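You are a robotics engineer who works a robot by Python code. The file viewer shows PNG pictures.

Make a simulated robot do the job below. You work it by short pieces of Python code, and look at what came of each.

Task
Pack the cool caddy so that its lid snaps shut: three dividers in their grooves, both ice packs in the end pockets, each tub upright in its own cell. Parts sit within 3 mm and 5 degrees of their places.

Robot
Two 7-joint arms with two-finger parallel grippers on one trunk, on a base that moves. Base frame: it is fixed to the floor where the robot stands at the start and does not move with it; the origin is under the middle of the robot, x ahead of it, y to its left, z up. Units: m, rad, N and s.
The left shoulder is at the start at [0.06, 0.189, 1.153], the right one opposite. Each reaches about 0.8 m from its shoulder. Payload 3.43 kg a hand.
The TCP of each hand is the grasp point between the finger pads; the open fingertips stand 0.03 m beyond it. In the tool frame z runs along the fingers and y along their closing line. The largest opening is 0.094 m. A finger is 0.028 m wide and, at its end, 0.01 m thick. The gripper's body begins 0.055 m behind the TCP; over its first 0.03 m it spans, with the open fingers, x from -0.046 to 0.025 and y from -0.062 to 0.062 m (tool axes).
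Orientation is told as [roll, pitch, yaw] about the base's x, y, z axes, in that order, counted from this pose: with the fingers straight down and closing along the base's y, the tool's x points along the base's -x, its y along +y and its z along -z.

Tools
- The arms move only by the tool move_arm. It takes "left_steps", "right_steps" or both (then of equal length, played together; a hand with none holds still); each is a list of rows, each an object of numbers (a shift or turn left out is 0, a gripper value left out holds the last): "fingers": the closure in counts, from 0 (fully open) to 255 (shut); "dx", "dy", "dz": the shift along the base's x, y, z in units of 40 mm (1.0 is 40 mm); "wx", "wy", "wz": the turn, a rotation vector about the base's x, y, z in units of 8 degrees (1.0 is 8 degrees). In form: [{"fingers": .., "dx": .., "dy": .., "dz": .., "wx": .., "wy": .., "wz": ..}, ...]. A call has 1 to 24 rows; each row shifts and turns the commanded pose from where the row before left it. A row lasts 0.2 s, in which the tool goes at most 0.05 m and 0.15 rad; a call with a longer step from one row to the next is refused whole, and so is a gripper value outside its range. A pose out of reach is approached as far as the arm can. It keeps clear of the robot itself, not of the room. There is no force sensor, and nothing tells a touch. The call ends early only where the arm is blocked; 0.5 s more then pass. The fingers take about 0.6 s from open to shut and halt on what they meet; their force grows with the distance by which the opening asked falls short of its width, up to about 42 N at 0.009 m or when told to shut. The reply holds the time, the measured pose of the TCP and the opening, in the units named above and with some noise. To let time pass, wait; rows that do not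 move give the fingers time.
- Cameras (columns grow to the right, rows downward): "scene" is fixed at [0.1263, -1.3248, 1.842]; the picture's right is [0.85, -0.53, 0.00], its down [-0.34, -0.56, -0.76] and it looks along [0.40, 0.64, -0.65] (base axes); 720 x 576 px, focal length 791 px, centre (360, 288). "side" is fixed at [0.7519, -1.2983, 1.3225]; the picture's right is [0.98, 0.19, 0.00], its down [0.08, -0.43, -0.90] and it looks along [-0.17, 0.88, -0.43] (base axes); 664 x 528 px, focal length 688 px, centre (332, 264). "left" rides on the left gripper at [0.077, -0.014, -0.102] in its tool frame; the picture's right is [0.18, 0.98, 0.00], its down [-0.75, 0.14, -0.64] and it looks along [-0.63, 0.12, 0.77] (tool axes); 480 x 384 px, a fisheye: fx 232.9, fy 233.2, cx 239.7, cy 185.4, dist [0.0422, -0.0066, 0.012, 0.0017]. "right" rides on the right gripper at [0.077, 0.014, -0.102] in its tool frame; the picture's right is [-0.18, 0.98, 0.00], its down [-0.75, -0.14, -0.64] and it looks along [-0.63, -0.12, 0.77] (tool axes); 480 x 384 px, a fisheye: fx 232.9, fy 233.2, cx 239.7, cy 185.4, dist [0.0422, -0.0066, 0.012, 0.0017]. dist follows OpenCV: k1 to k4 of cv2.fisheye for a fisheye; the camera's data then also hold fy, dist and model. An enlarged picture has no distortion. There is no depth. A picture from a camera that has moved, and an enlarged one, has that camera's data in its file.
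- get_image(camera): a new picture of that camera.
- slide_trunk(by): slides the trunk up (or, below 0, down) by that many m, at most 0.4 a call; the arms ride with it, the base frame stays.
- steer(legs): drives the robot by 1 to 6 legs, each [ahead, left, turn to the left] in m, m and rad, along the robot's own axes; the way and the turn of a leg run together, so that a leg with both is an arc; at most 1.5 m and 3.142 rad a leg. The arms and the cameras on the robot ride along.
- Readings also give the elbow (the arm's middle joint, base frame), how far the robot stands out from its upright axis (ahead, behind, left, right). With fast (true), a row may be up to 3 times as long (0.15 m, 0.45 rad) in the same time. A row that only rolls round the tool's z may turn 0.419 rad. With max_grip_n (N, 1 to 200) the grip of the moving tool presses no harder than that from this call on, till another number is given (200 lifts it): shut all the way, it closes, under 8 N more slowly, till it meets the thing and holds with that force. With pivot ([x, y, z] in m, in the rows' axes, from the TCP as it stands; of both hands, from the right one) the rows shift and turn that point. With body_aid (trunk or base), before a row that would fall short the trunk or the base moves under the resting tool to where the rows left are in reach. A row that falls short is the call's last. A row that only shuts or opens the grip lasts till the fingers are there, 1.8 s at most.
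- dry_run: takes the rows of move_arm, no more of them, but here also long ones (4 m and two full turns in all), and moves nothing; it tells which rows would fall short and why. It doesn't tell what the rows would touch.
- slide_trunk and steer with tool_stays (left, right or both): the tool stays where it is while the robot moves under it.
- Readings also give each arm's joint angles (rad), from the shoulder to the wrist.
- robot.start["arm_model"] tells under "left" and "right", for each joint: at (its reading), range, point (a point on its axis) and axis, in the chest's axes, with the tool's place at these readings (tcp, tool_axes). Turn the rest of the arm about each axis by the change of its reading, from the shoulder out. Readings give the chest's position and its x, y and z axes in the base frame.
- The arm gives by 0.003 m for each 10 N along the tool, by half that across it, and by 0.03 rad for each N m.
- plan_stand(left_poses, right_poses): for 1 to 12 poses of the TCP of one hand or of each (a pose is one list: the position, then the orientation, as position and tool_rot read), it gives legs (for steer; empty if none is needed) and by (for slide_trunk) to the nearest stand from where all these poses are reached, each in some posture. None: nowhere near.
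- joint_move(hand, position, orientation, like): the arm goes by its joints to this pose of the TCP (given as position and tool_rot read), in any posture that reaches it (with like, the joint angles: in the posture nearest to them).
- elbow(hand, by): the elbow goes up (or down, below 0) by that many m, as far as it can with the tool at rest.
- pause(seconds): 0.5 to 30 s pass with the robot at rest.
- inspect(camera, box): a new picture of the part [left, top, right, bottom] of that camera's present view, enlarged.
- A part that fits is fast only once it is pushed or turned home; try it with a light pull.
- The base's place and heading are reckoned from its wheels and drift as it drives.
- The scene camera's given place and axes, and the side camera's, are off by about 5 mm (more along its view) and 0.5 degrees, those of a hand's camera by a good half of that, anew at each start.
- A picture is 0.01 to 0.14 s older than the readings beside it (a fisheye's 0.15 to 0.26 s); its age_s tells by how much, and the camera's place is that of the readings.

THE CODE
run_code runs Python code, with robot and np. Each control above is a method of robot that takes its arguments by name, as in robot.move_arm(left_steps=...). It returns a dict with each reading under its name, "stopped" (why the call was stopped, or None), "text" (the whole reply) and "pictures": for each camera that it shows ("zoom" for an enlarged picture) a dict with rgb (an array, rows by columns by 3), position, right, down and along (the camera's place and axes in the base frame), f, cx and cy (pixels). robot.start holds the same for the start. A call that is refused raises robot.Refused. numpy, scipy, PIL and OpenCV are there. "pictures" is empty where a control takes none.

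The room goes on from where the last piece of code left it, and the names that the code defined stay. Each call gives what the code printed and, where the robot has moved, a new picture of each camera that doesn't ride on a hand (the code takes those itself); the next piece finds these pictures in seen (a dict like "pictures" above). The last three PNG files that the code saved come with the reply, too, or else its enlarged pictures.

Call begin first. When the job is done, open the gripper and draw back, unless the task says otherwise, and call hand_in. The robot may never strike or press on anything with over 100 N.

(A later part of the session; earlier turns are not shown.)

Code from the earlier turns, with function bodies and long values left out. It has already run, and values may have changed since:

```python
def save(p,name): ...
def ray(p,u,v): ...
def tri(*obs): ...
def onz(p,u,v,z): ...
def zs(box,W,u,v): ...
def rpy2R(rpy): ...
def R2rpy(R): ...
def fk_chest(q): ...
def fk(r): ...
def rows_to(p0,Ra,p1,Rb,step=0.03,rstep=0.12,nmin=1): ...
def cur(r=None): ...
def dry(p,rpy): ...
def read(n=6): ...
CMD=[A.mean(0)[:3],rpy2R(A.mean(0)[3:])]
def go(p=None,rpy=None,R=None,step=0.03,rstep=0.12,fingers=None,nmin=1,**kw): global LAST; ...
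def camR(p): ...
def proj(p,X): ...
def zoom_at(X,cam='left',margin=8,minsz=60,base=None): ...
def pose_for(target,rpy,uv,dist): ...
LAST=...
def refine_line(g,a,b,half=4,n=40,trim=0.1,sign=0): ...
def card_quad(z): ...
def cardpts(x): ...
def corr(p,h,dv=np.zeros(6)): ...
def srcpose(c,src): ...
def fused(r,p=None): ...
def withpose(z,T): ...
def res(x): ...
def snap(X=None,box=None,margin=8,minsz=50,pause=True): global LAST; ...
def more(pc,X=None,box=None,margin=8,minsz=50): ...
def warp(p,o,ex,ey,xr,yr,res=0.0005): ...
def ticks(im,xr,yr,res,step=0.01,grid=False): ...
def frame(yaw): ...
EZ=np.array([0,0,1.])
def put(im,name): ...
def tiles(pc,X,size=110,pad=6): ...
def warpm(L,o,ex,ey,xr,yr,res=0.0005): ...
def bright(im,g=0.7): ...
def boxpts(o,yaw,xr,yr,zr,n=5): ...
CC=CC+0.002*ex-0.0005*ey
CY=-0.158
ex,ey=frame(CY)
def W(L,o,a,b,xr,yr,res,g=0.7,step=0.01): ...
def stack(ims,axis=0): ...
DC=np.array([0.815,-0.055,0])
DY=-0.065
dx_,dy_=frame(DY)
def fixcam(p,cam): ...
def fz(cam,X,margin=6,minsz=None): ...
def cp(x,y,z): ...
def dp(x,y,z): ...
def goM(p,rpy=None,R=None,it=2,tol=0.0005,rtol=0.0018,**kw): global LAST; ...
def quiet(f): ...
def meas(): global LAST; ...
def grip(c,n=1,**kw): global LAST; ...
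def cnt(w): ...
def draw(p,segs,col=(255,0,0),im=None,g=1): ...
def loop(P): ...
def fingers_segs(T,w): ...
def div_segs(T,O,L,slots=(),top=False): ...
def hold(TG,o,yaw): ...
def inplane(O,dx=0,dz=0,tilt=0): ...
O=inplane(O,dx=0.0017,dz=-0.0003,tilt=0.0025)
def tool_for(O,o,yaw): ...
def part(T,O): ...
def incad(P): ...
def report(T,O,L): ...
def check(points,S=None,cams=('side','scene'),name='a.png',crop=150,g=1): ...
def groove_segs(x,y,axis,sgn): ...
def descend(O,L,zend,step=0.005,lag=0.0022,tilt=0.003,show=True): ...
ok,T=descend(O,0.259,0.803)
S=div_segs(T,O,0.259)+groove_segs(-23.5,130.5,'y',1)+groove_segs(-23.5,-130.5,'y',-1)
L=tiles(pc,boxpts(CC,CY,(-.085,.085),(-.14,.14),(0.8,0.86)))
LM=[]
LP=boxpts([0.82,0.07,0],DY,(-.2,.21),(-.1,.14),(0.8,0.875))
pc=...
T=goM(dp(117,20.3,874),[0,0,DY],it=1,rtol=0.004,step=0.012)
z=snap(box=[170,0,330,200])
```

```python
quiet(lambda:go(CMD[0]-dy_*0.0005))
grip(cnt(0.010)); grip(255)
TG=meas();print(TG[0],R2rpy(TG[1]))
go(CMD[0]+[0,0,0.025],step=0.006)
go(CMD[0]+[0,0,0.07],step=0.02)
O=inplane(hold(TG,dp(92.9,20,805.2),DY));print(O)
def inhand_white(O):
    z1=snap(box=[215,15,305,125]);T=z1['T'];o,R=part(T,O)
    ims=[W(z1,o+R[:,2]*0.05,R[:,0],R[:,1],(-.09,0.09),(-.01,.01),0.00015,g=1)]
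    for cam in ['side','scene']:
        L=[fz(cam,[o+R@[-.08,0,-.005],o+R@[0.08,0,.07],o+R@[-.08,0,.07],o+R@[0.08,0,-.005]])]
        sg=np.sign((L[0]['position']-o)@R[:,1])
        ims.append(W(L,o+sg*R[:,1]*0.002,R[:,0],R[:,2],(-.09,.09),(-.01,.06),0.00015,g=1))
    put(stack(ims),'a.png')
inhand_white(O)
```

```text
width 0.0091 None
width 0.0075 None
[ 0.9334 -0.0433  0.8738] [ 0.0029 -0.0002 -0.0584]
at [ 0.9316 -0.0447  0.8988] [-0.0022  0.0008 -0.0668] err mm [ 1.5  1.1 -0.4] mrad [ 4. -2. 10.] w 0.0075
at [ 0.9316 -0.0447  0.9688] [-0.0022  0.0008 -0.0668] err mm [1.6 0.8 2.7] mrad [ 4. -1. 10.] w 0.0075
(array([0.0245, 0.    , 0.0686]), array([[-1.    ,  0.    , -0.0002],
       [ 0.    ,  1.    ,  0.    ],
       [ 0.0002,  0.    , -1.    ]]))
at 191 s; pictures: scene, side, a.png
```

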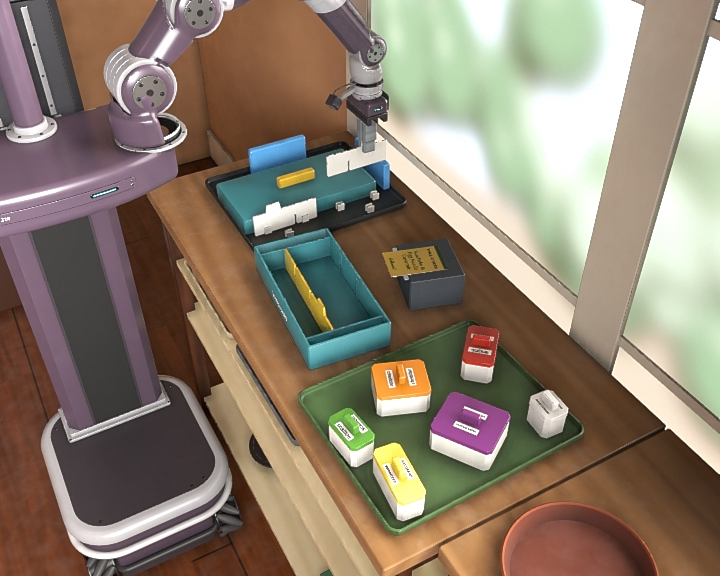

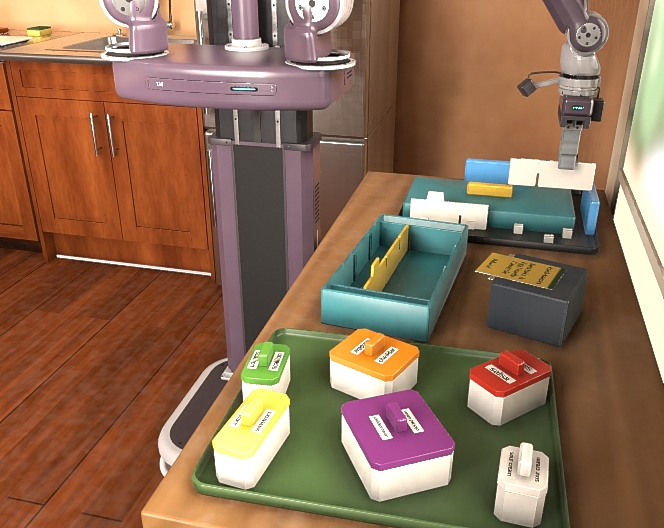

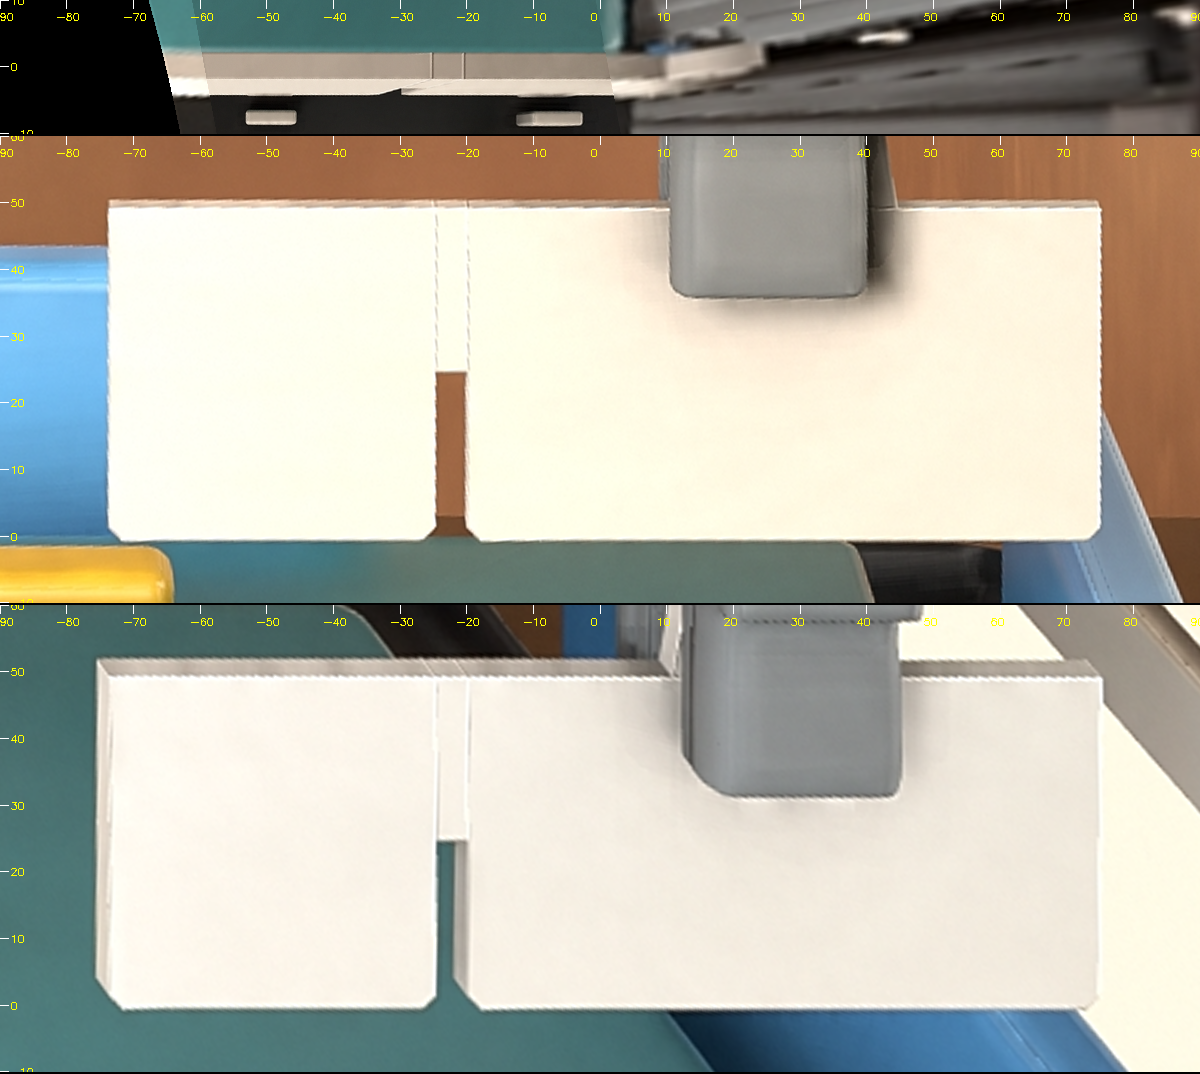

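```python
O=inplane(O,dx=0.0004,dz=-0.0003)
go([0.88,-0.12,1.0])
p_,R_=tool_for(O,cp(0,-18.2,890),CY)
go(p_+[0,0,0.03],R=R_,step=0.02)
OFF=[np.array([-0.001,-0.002,0]),np.zeros(3)]
T=goM(p_,R=R_,it=2,rtol=0.003,step=0.01)
p_,R_=tool_for(O,cp(0,-18.2,863),CY)
T=goM(p_,R=R_,it=3,rtol=0.003,step=0.008);report(T,O,0.149)
def look_cross(y):
    z=snap(box=[205,5,315,115]);T=z['T']
    S=div_segs(T,O,0.149)+groove_segs(74.5,y,'x',1)+groove_segs(-74.5,y,'x',-1)
    check([cp(-74,y,857),cp(-23.5,y,855),cp(74,y,857)],S,crop=120)
    put(stack([z['rgb'],draw(z,S),W(z,cp(0,0,855),frame(CY)[0],frame(CY)[1],(-.085,-.005),(y/1000-.03,y/1000+.03),0.000125)],1),'b.png');report(T,O,0.149)
look_cross(-18)
```

```text
at [ 0.88 -0.12  1.  ] [-0.0022  0.0008 -0.0668] err mm [2.  2.5 1. ] mrad [0. 0. 9.] w 0.0075
at [ 0.6848 -0.3136  0.9889] [ 0.     -0.0002 -0.158 ] err mm [3.5 2.7 1.7] mrad [-4. -3.  8.] w 0.0075
M [ 0.6849 -0.3141  0.9585] [ 0.0018 -0.0016 -0.161 ] err mm [ 0.1 -0.5 -0.4] mrad [ 1.5 -1.7 -3. ] k 2 w 0.0075
M [ 0.6849 -0.3134  0.9321] [-0.0042  0.0024 -0.1622] err mm [0.  0.2 0.3] mrad [-3.7  3.2 -4.2] k 3 w 0.0075
ends [-74.7 -17.9 863.5] [ 74.3 -18.5 863.1]
ends [-74.7 -17.8 863.5] [ 74.3 -18.5 863.1]
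at 206 s; pictures: scene, side, a.png, b.png
```

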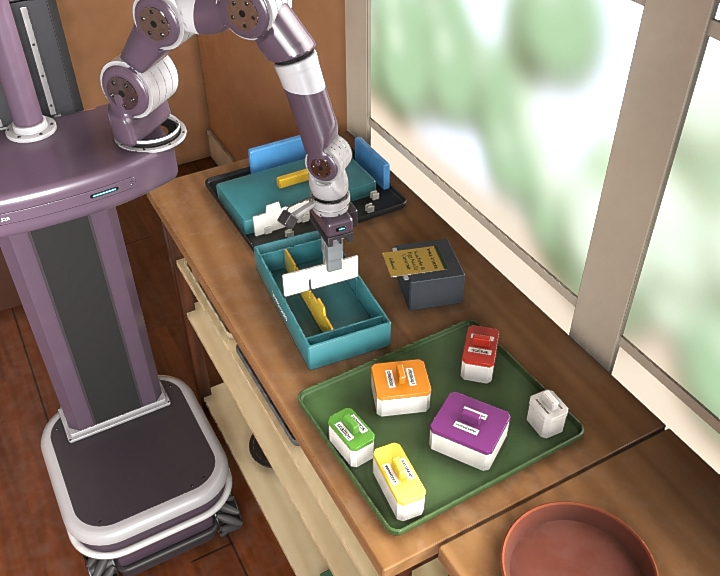

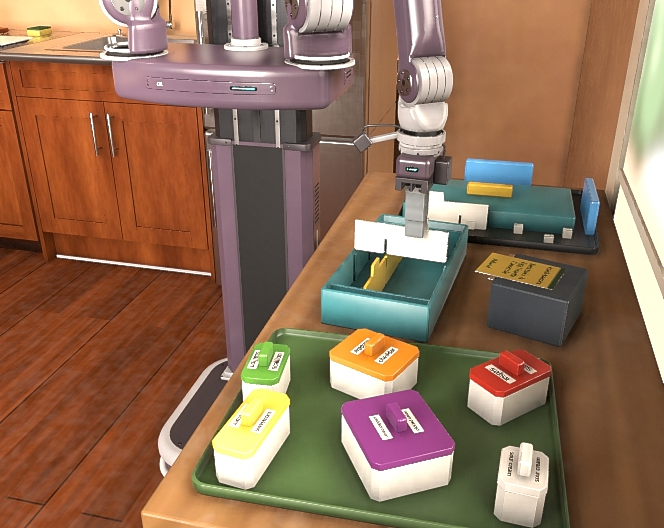

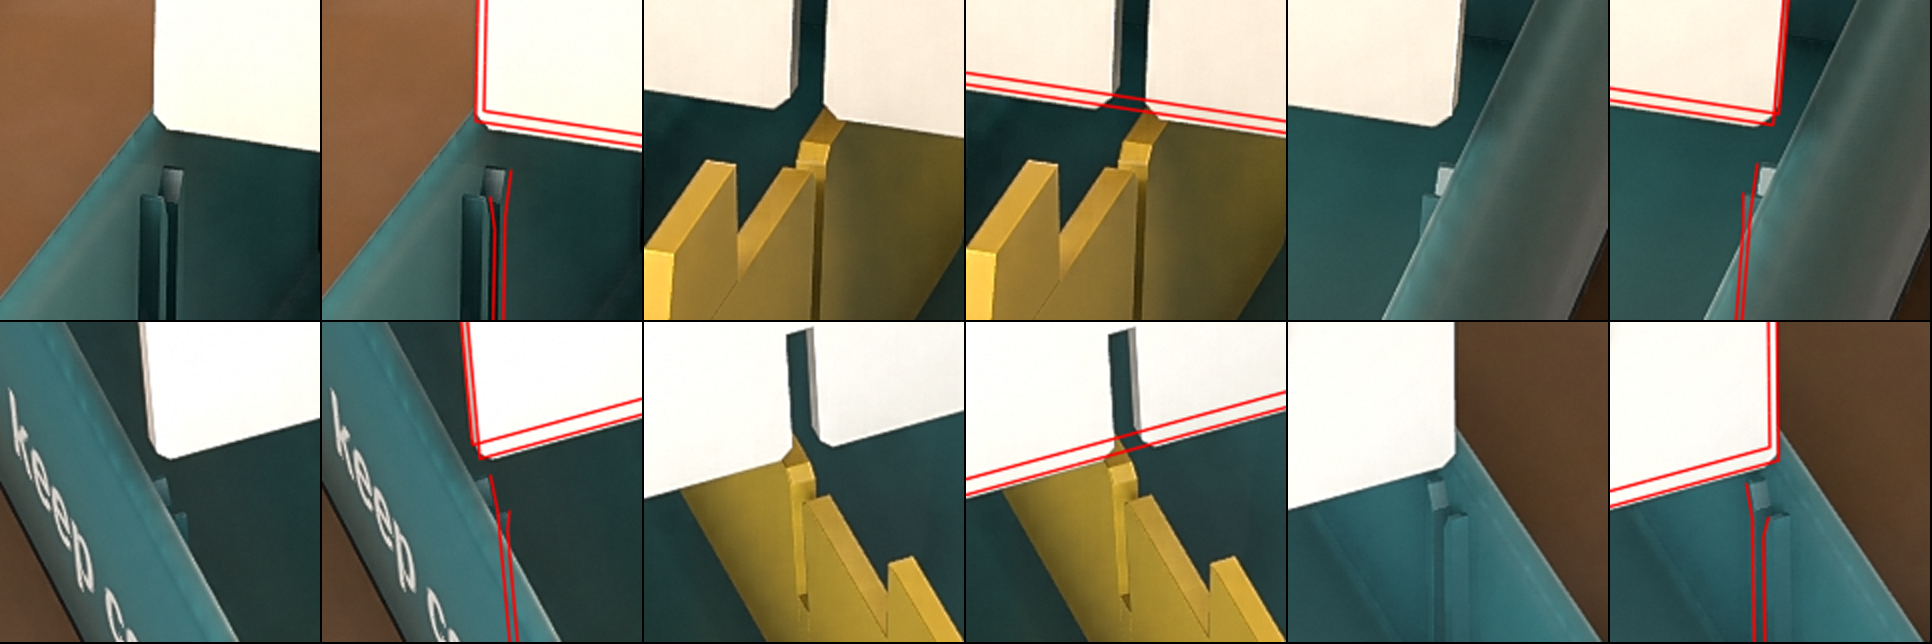

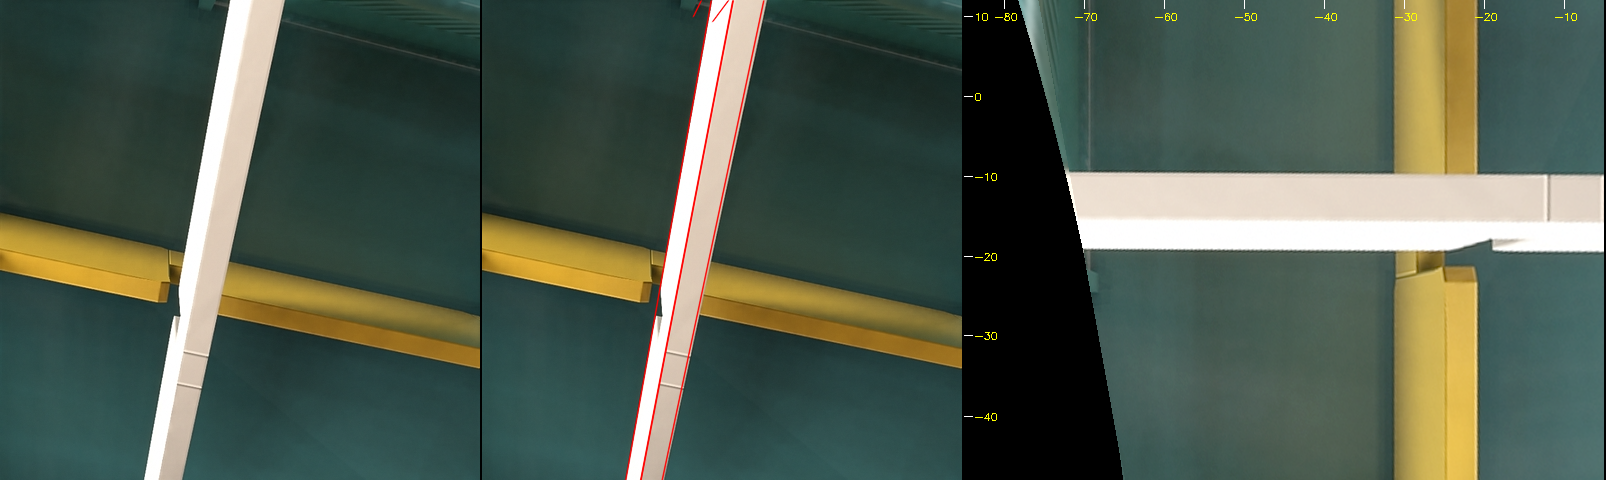

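```python
ok,T=descend(O,0.149,0.803,step=0.004);print(ok)
look_cross(-18)
```

```text
part [ -0.2 -18.4 859.3] lag -0.0 tilt -0.0 mm, 0 mrad, yaw -3.9 mrad
part [ -0.1 -17.8 854.6] lag -0.8 tilt 0.1 mm, -0 mrad, yaw -3.9 mrad
part [ -0.1 -17.6 851.1] lag -0.2 tilt -0.1 mm, 1 mrad, yaw -3.1 mrad
part [ -0.3 -18.1 846.8] lag -0.5 tilt 0.1 mm, 2 mrad, yaw -2.9 mrad
part [ -0.8 -18.5 843.2] lag -0.1 tilt -0.0 mm, 2 mrad, yaw -2.9 mrad
part [ -1.  -18.4 838.6] lag -0.7 tilt -0.2 mm, 4 mrad, yaw -2.7 mrad
part [ -0.2 -18.4 834.5] lag -0.8 tilt 0.0 mm, 2 mrad, yaw -2.5 mrad
part [ -0.3 -18.5 830.5] lag -0.9 tilt 0.0 mm, 3 mrad, yaw -1.8 mrad
part [ -0.5 -18.1 826.3] lag -1.0 tilt -0.0 mm, 4 mrad, yaw -2.6 mrad
part [  0.6 -17.8 823.6] lag 0.2 tilt 0.1 mm, 3 mrad, yaw -1.2 mrad
part [ -0.6 -18.7 819.1] lag -0.3 tilt -0.1 mm, 5 mrad, yaw -3.5 mrad
part [  0.  -18.6 814.8] lag -0.6 tilt 0.0 mm, 3 mrad, yaw -3.4 mrad
part [ -0.9 -17.6 809.9] lag -1.5 tilt -0.1 mm, 3 mrad, yaw -0.8 mrad
part [  0.3 -18.1 807.5] lag 0.2 tilt 0.0 mm, 3 mrad, yaw -1.6 mrad
part [ -0.4 -18.4 806.1] lag 2.8 tilt 0.3 mm, 1 mrad, yaw -1.9 mrad
False
ends [-74.9 -18.2 806.2] [ 74.1 -18.5 806.1]
at 225 s; pictures: scene, side, a.png, b.png
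```

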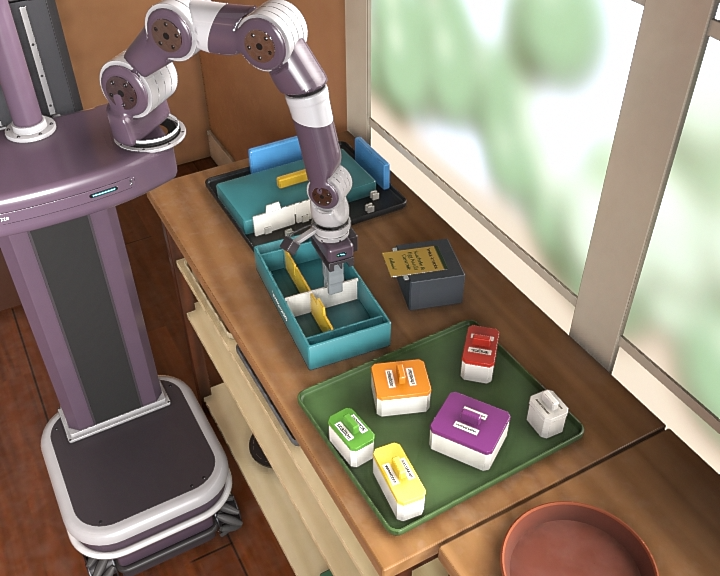

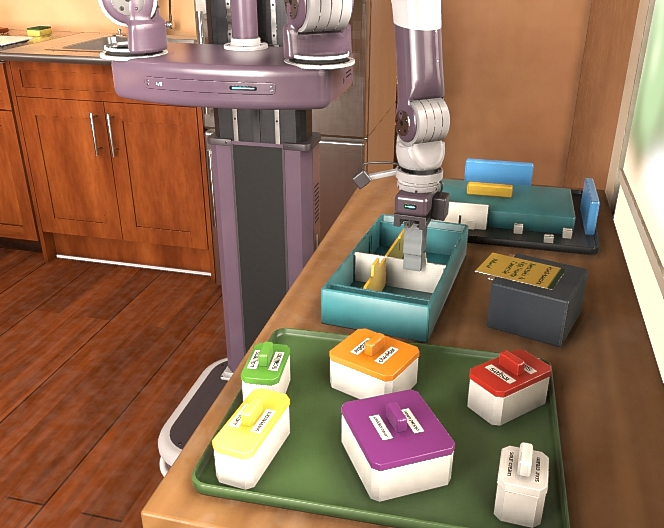

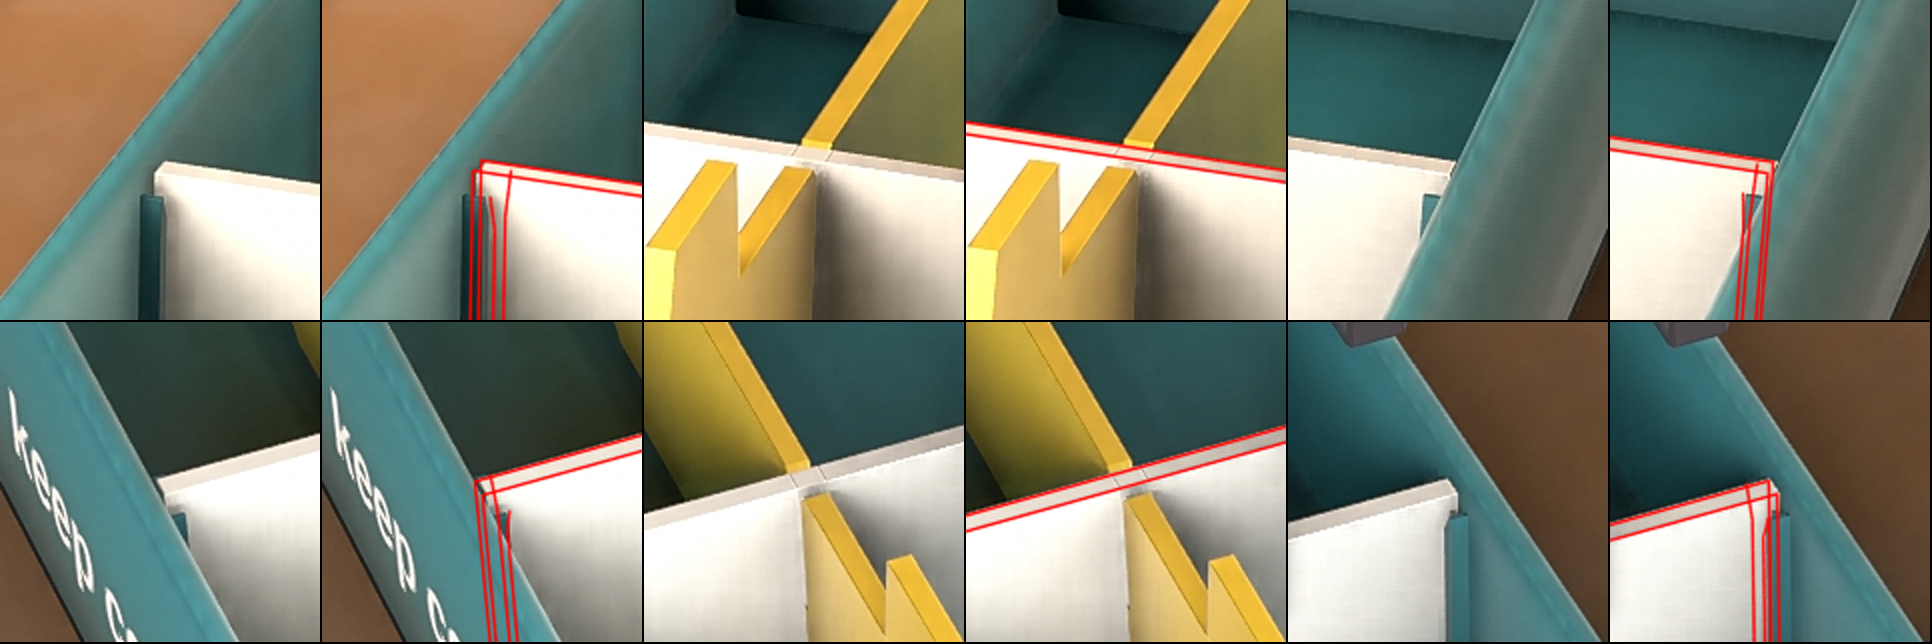

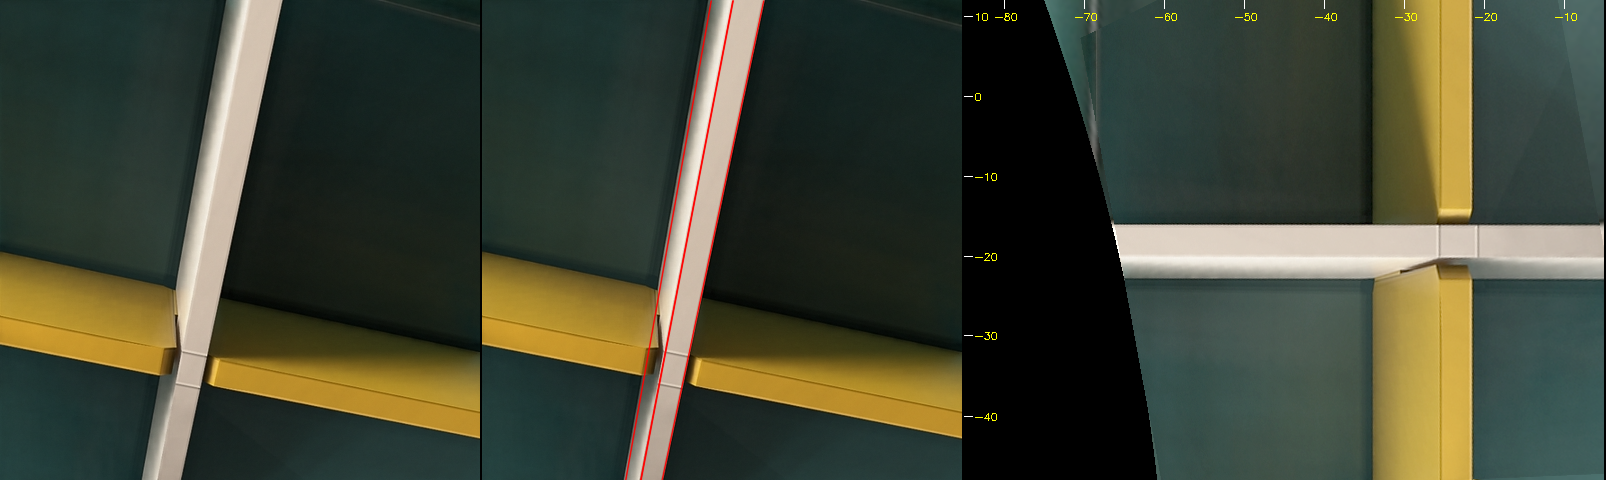

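```python
quiet(lambda:go(CMD[0]+[0,0,0.002],step=0.002))
grip(cnt(0.014));grip(cnt(0.022))
go(CMD[0]+[0,0,0.04],step=0.01);go(CMD[0]+[0,0,0.06])
go(dp(-111,19.3,970),[0,0,DY])
OFF=[np.array([-0.002,-0.003,0]),np.zeros(3)]
T=goM(dp(-111,19.3,915),[0,0,DY],it=2,rtol=0.004)
z=snap(box=[170,0,330,200])
put(W(z,DC+EZ*0.8552,dx_,dy_,(-0.18,0.0),(0.0,0.04),0.00015,g=1),'a.png')
T=goM(dp(-111,19.3,874),[0,0,DY],it=2,rtol=0.004,step=0.012)
z=snap(box=[170,0,330,200]);put(z['rgb'],'b.png')
put(fz('side',[dp(-160,20,920),dp(-10,20,805)])['rgb'],'c.png')
```

```text
width 0.0143 None
width 0.0224 None
at [ 0.682  -0.3158  0.9128] [-0.001   0.0029 -0.1651] err mm [2.1 1.9 1.5] mrad [-2. -4.  5.] w 0.0224
at [ 0.682  -0.3158  0.9728] [-0.001   0.0029 -0.1651] err mm [2.3 1.9 2. ] mrad [-2. -5.  5.] w 0.0224
at [ 0.7055 -0.0285  0.97  ] [ 0.     0.    -0.065] err mm [0.8 3.2 1. ] mrad [-1. -2.  3.] w 0.0224
M [ 0.7055 -0.028   0.9146] [-0.0033  0.0018 -0.0674] err mm [ 0.   0.5 -0.4] mrad [-3.2  2.  -2.3] k 2 w 0.0224
M [ 0.7058 -0.0282  0.8742] [-0.0033  0.0015 -0.0667] err mm [0.3 0.3 0.2] mrad [-3.2  1.7 -1.7] k 1 w 0.0224
at 239 s; pictures: scene, side, a.png, b.png, c.png
```

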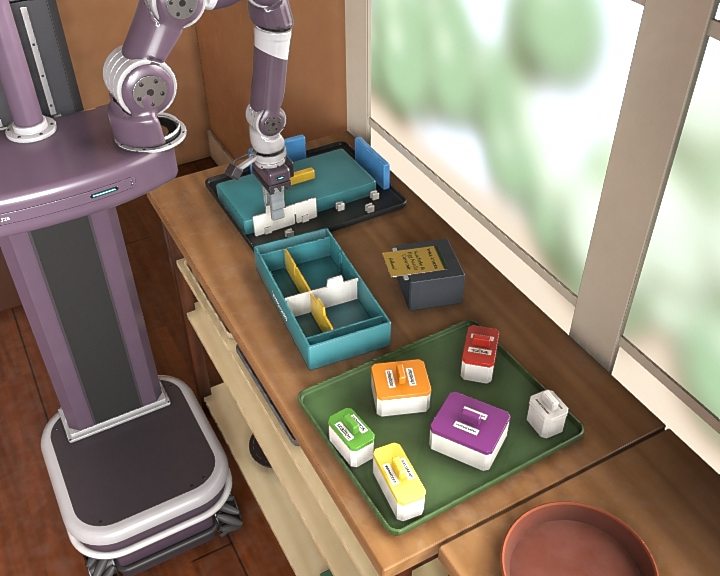

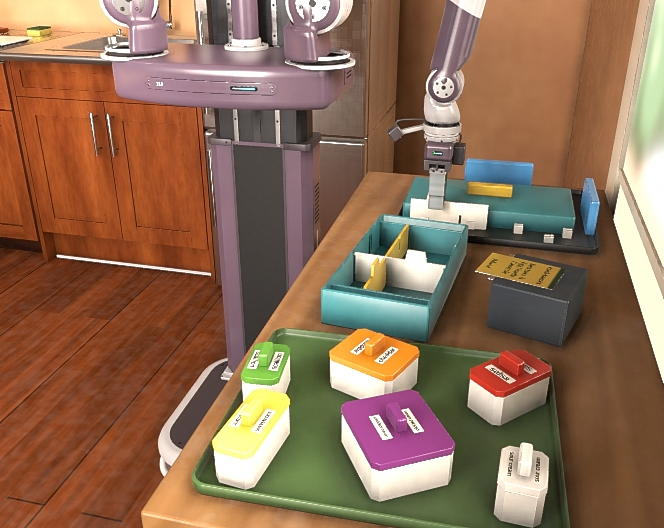

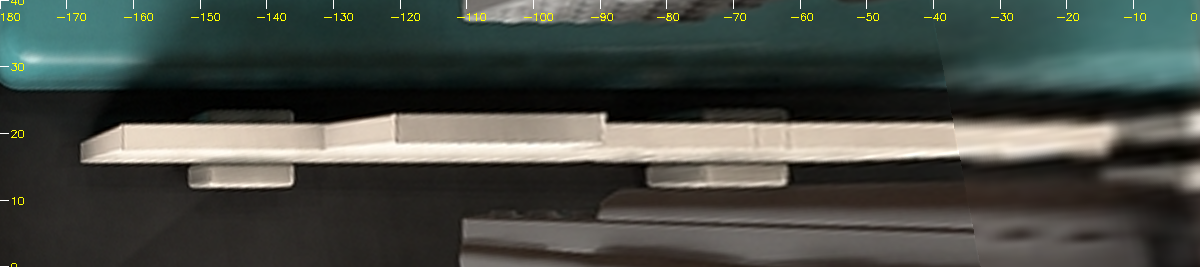

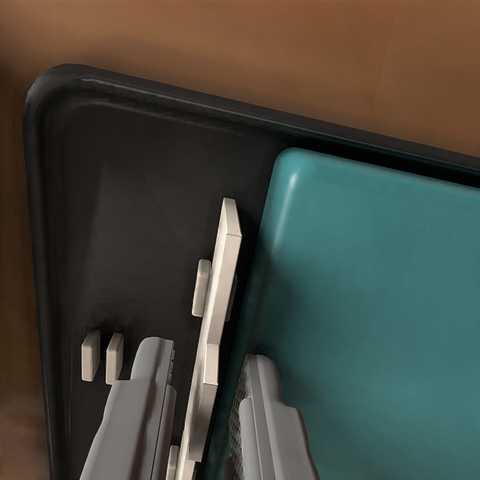

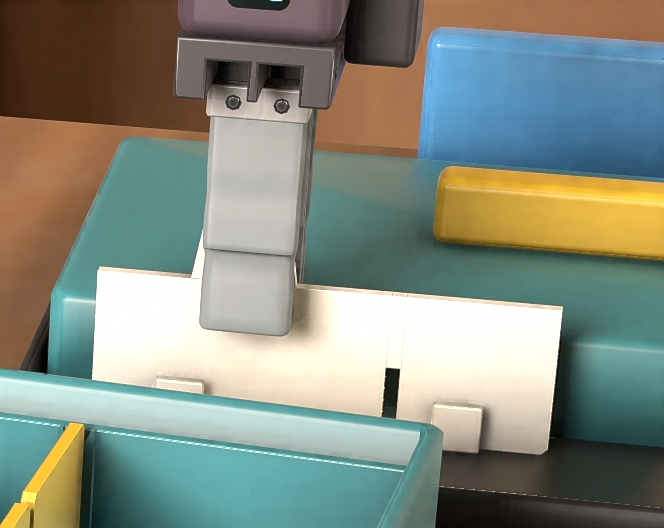

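```python
grip(cnt(0.010)); grip(255)
TG=meas();print(TG[0],R2rpy(TG[1]))
go(CMD[0]+[0,0,0.025],step=0.006)
go(CMD[0]+[0,0,0.08],step=0.02)
O=inplane(hold(TG,dp(-87,19.5,805.2),DY+np.pi));print(O)
p_,R_=tool_for(O,cp(0,68.4,900),CY)
go([0.71,-0.2,0.985],step=0.02)
go(None,[0,0,-1.7],rstep=0.1);go(p_,R=R_,rstep=0.1);print(LAST['left_joint angles'])
z1=snap(box=[215,15,305,125]);T=z1['T'];o,R=part(T,O)
ims=[W(z1,o+R[:,2]*0.05,R[:,0],R[:,1],(-.09,0.09),(-.01,.01),0.00015,g=1)]
for cam in ['side','scene']:
    L=[fz(cam,[o+R@[-.08,0,-.005],o+R@[0.08,0,.07],o+R@[-.08,0,.07],o+R@[0.08,0,-.005]])]
    ims.append(W(L,o-R[:,1]*0.002,R[:,0],R[:,2],(-.09,.09),(-.01,.06),0.00015,g=1))
put(stack(ims),'a.png')
```

```text
width 0.0103 None
width 0.0073 None
[ 0.7061 -0.0283  0.8741] [ 0.0047 -0.0015 -0.0677]
at [ 0.703  -0.0316  0.8987] [-0.0005 -0.0003 -0.07  ] err mm [3.7 2.9 0.4] mrad [ 5. -3.  2.] w 0.0073
at [ 0.703  -0.0316  0.9787] [-0.0005 -0.0003 -0.07  ] err mm [3.1 2.3 0.7] mrad [ 5. -1.  2.] w 0.0073
(array([-0.0233,  0.    ,  0.0689]), array([[ 1.    ,  0.    , -0.0016],
       [ 0.    , -1.    ,  0.    ],
       [-0.0016,  0.    , -1.    ]]))
at [ 0.71  -0.2    0.985] [-0.0005 -0.0003 -0.07  ] err mm [2.9 2.5 0.2] mrad [ 5. -1.  2.] w 0.0073
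at [ 0.71  -0.2    0.985] [ 0.   0.  -1.7] err mm [3.4 2.6 0.6] mrad [2. 4. 1.] w 0.0073
at [ 0.6978 -0.2279  0.9689] [ 0.     -0.0016  2.9836] err mm [3.4 2.4 1.2] mrad [-4.  1.  4.] w 0.0073
[0.901, 0.335, 0.632, 1.923, 0.021, 0.251, -2.588]
at 254 s; pictures: scene, side, a.png
```

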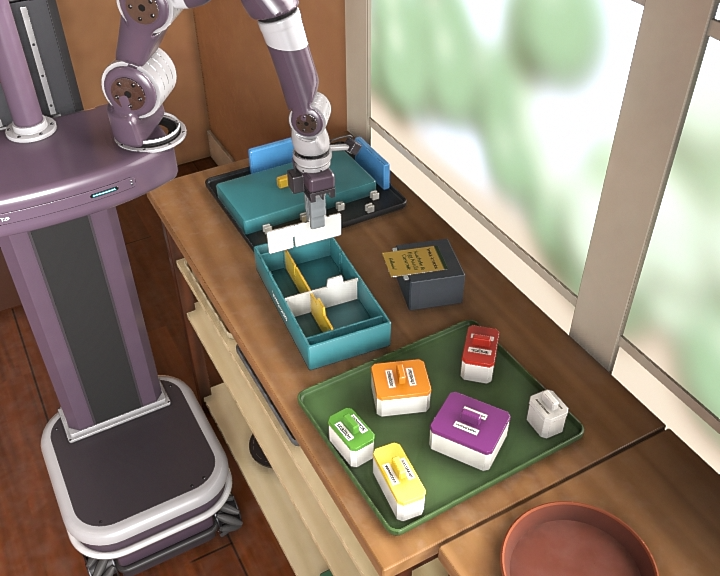

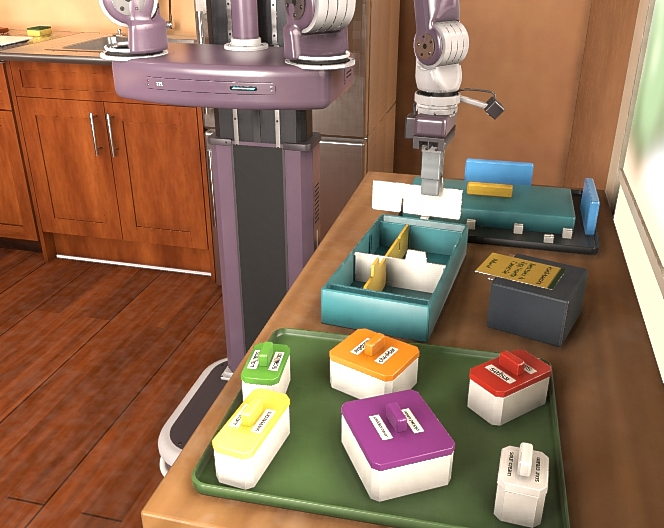

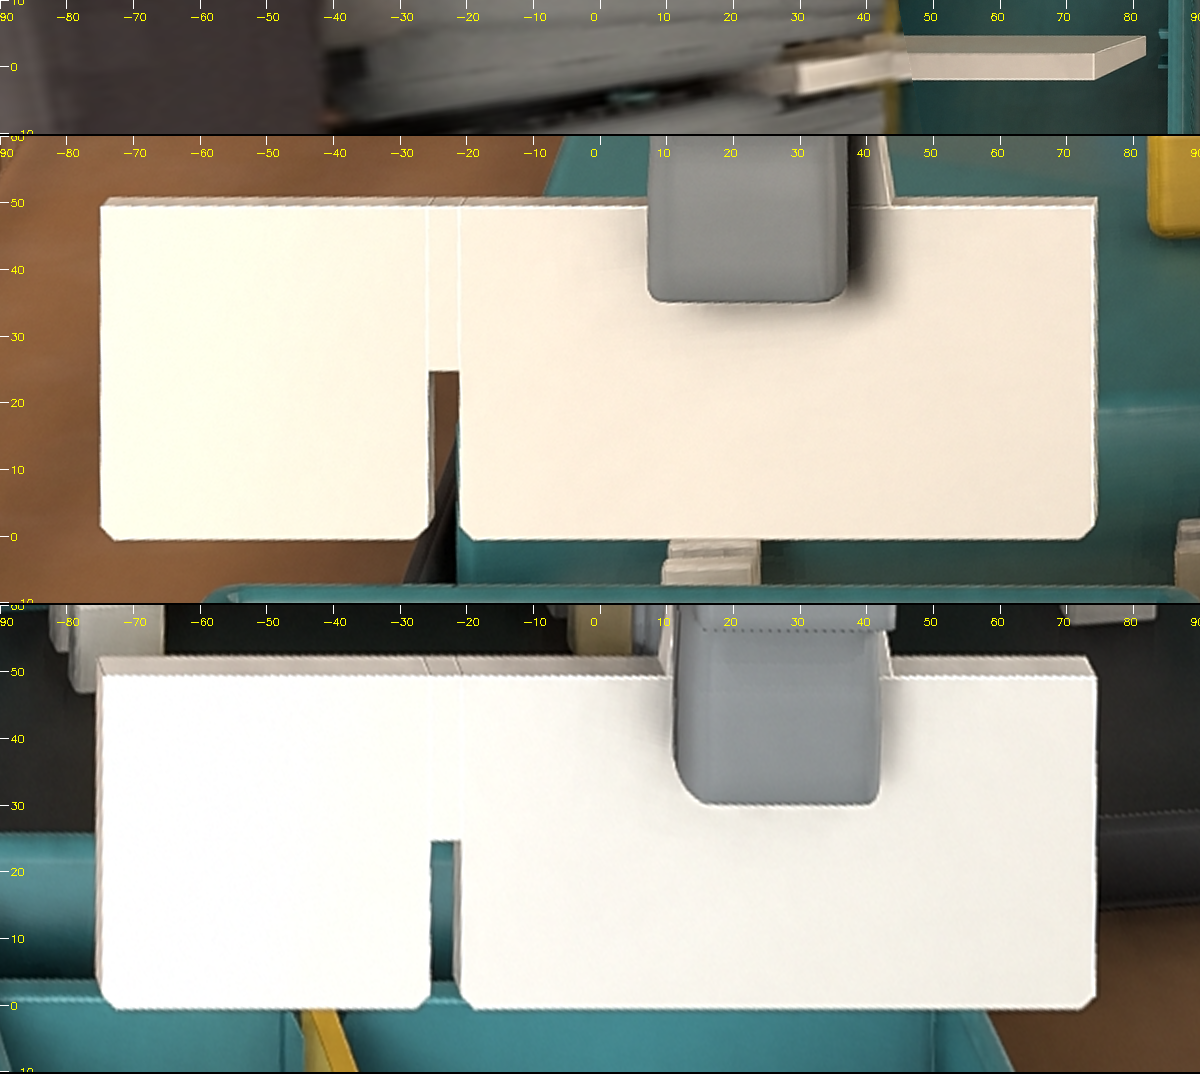

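```python
O=inplane(O,dx=-0.0002,dz=-0.0003)
OFF=[np.array([-0.003,-0.0024,-0.001]),np.array([0.002,0,-0.002])]
p_,R_=tool_for(O,cp(0,68.3,863),CY)
T=goM(p_,R=R_,it=3,rtol=0.003,step=0.008);report(T,O,0.149)
def look_cross(y):
    z=snap(box=[205,5,315,115]);T=z['T']
    S=div_segs(T,O,0.149)+groove_segs(74.5,y,'x',1)+groove_segs(-74.5,y,'x',-1)
    check([cp(-74,y,857),cp(-23.5,y,855),cp(74,y,857)],S,crop=120)
    put(stack([z['rgb'],draw(z,S),W(z,cp(0,0,855),frame(CY)[0],frame(CY)[1],(.025,.105),(y/1000-.03,y/1000+.03),0.000125)],1),'b.png');report(T,O,0.149)
look_cross(68.5)
```

```text
M [ 0.698  -0.2276  0.9325] [ 0.0024 -0.003   2.9816] err mm [0.1 0.5 0.3] mrad [-2.2  1.8 -2. ] k 1 w 0.0073
ends [-74.6  68.8 863.4] [ 74.4  68.5 863.2]
ends [-74.6  68.8 863.4] [ 74.4  68.5 863.2]
at 257 s; pictures: scene, side, a.png, b.png
```

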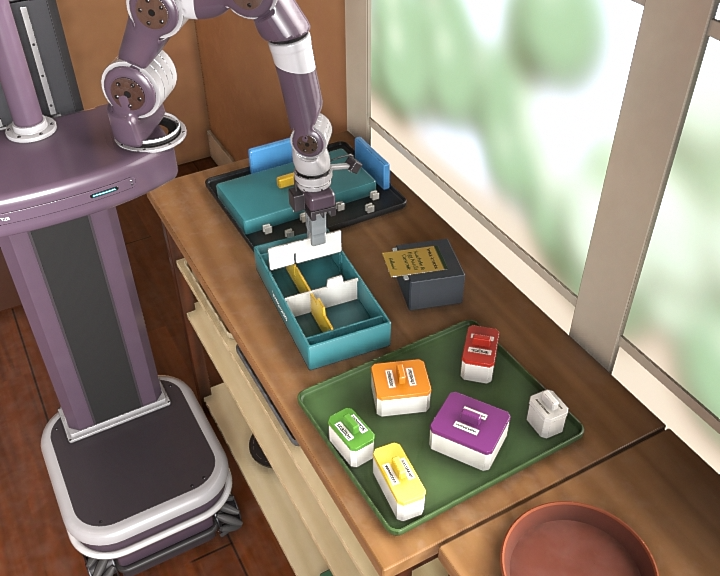

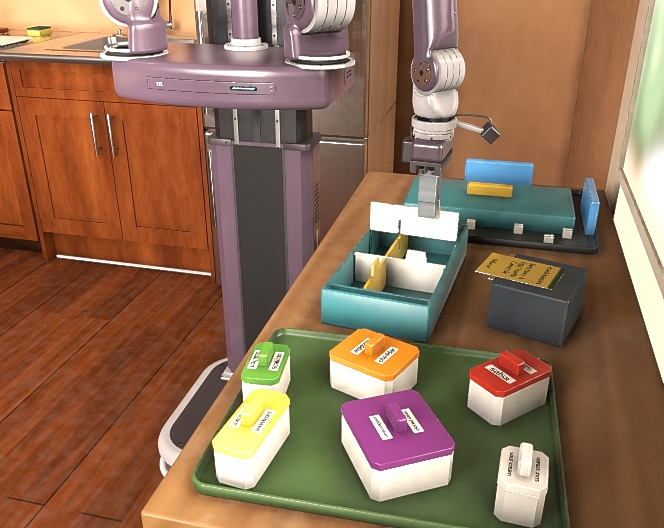

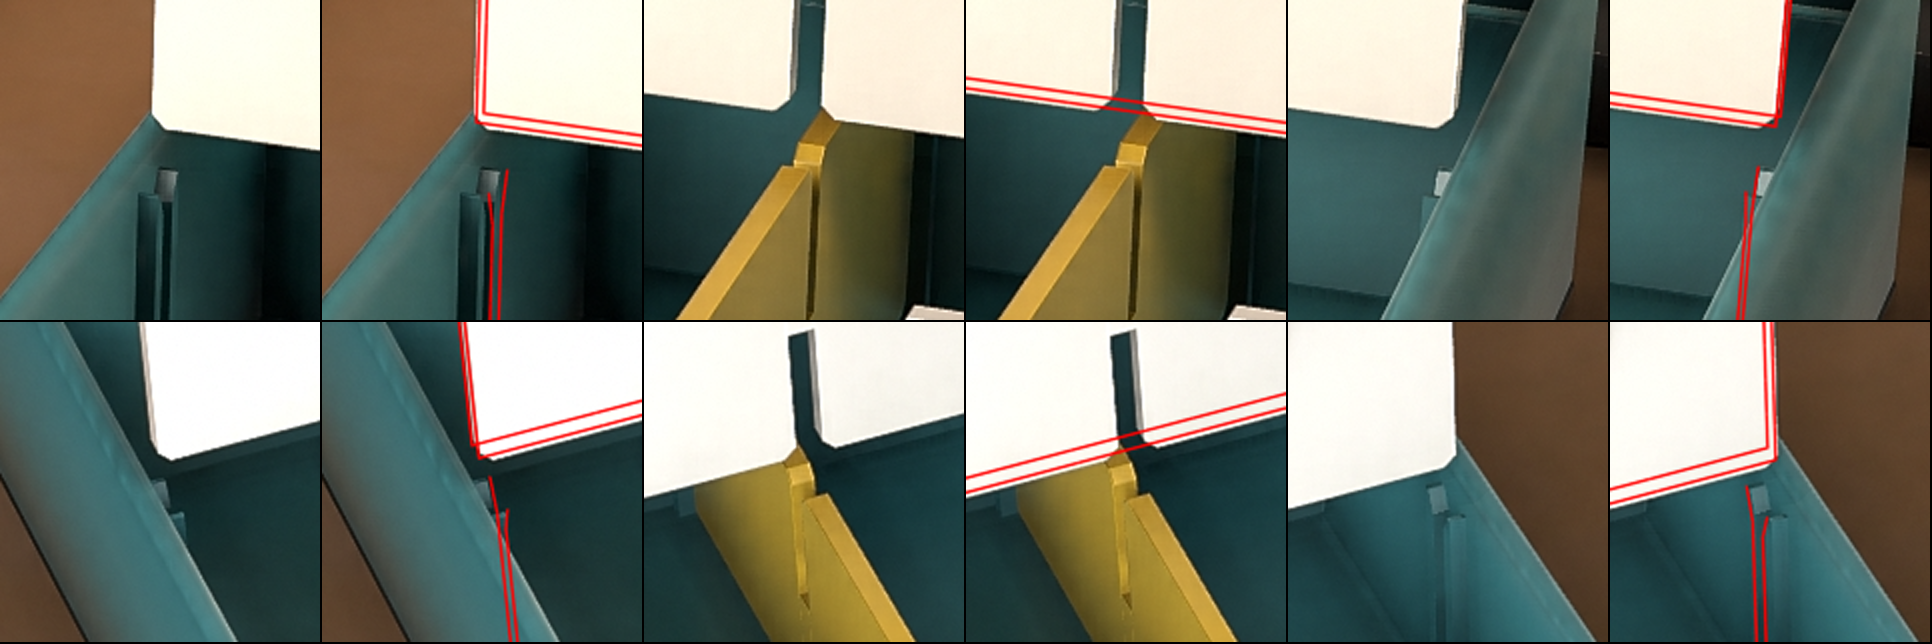

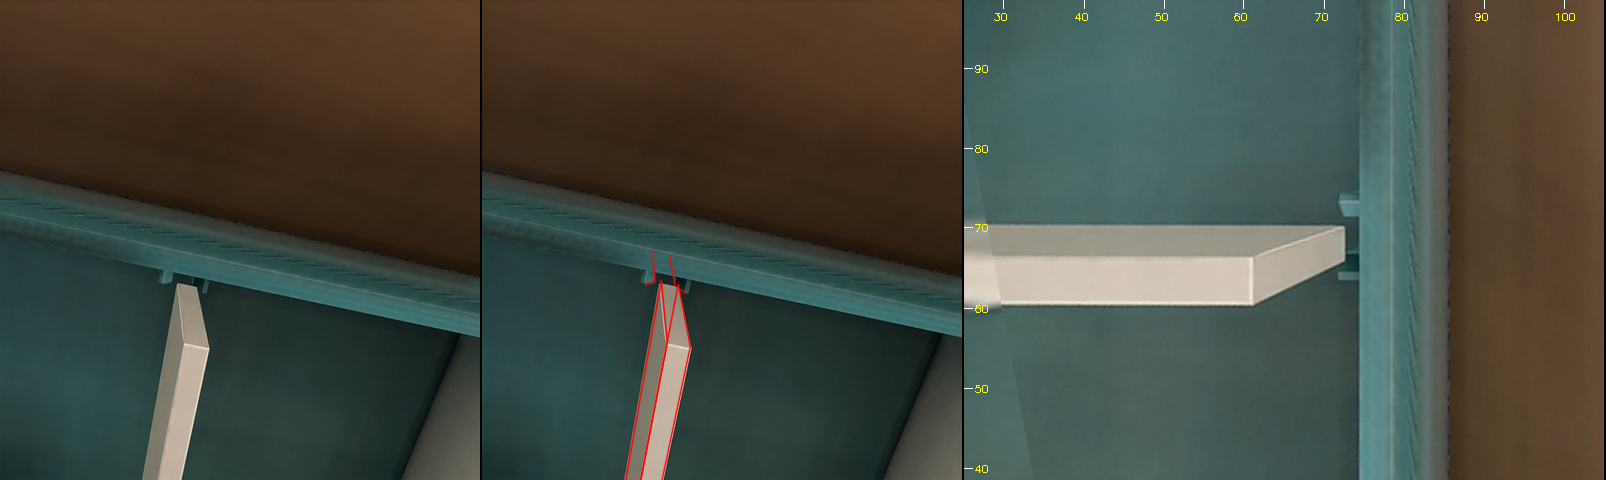

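```python
ok,T=descend(O,0.149,0.803,step=0.004);print(ok)
look_cross(68.5)
```

```text
part [ -0.2  68.7 859.4] lag 0.1 tilt 0.1 mm, -0 mrad, yaw -2.4 mrad
part [ -0.8  68.2 855.9] lag 0.6 tilt 0.1 mm, -0 mrad, yaw -1.8 mrad
part [ -1.1  68.7 850.5] lag -0.8 tilt 0.1 mm, -0 mrad, yaw -1.5 mrad
part [ -1.1  68.4 847.3] lag 0.0 tilt 0.1 mm, -1 mrad, yaw -0.7 mrad
part [ -0.3  68.2 842.8] lag -0.5 tilt 0.1 mm, -0 mrad, yaw -2.9 mrad
part [ -0.5  68.  839.4] lag 0.1 tilt 0.1 mm, -1 mrad, yaw -1.4 mrad
part [ -0.6  67.8 835.8] lag 0.5 tilt 0.2 mm, -1 mrad, yaw -1.7 mrad
part [ -0.8  68.5 830.6] lag -0.7 tilt 0.1 mm, -1 mrad, yaw -1.1 mrad
part [  0.2  67.9 828.1] lag 0.8 tilt 0.2 mm, -1 mrad, yaw -0.9 mrad
part [ -0.   67.8 823.3] lag -0.0 tilt 0.1 mm, -0 mrad, yaw -1.7 mrad
part [ -0.4  68.7 819.6] lag 0.3 tilt 0.1 mm, -1 mrad, yaw -1.8 mrad
part [ -0.9  68.2 815.1] lag -0.2 tilt 0.2 mm, -0 mrad, yaw -1.9 mrad
part [ -0.   68.7 810.9] lag -0.4 tilt 0.1 mm, -0 mrad, yaw -1.3 mrad
part [ -0.1  68.3 807.3] lag 0.0 tilt 0.2 mm, -0 mrad, yaw -1.3 mrad
part [ -0.6  67.7 805.3] lag 2.0 tilt 0.2 mm, -1 mrad, yaw -1.4 mrad
part [ -0.6  67.8 805.3] lag 2.3 tilt 0.3 mm, -1 mrad, yaw -1.8 mrad
False
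ends [-75.4  68.2 805.3] [ 73.6  67.9 805.2]
at 277 s; pictures: scene, side, a.png, b.png
```

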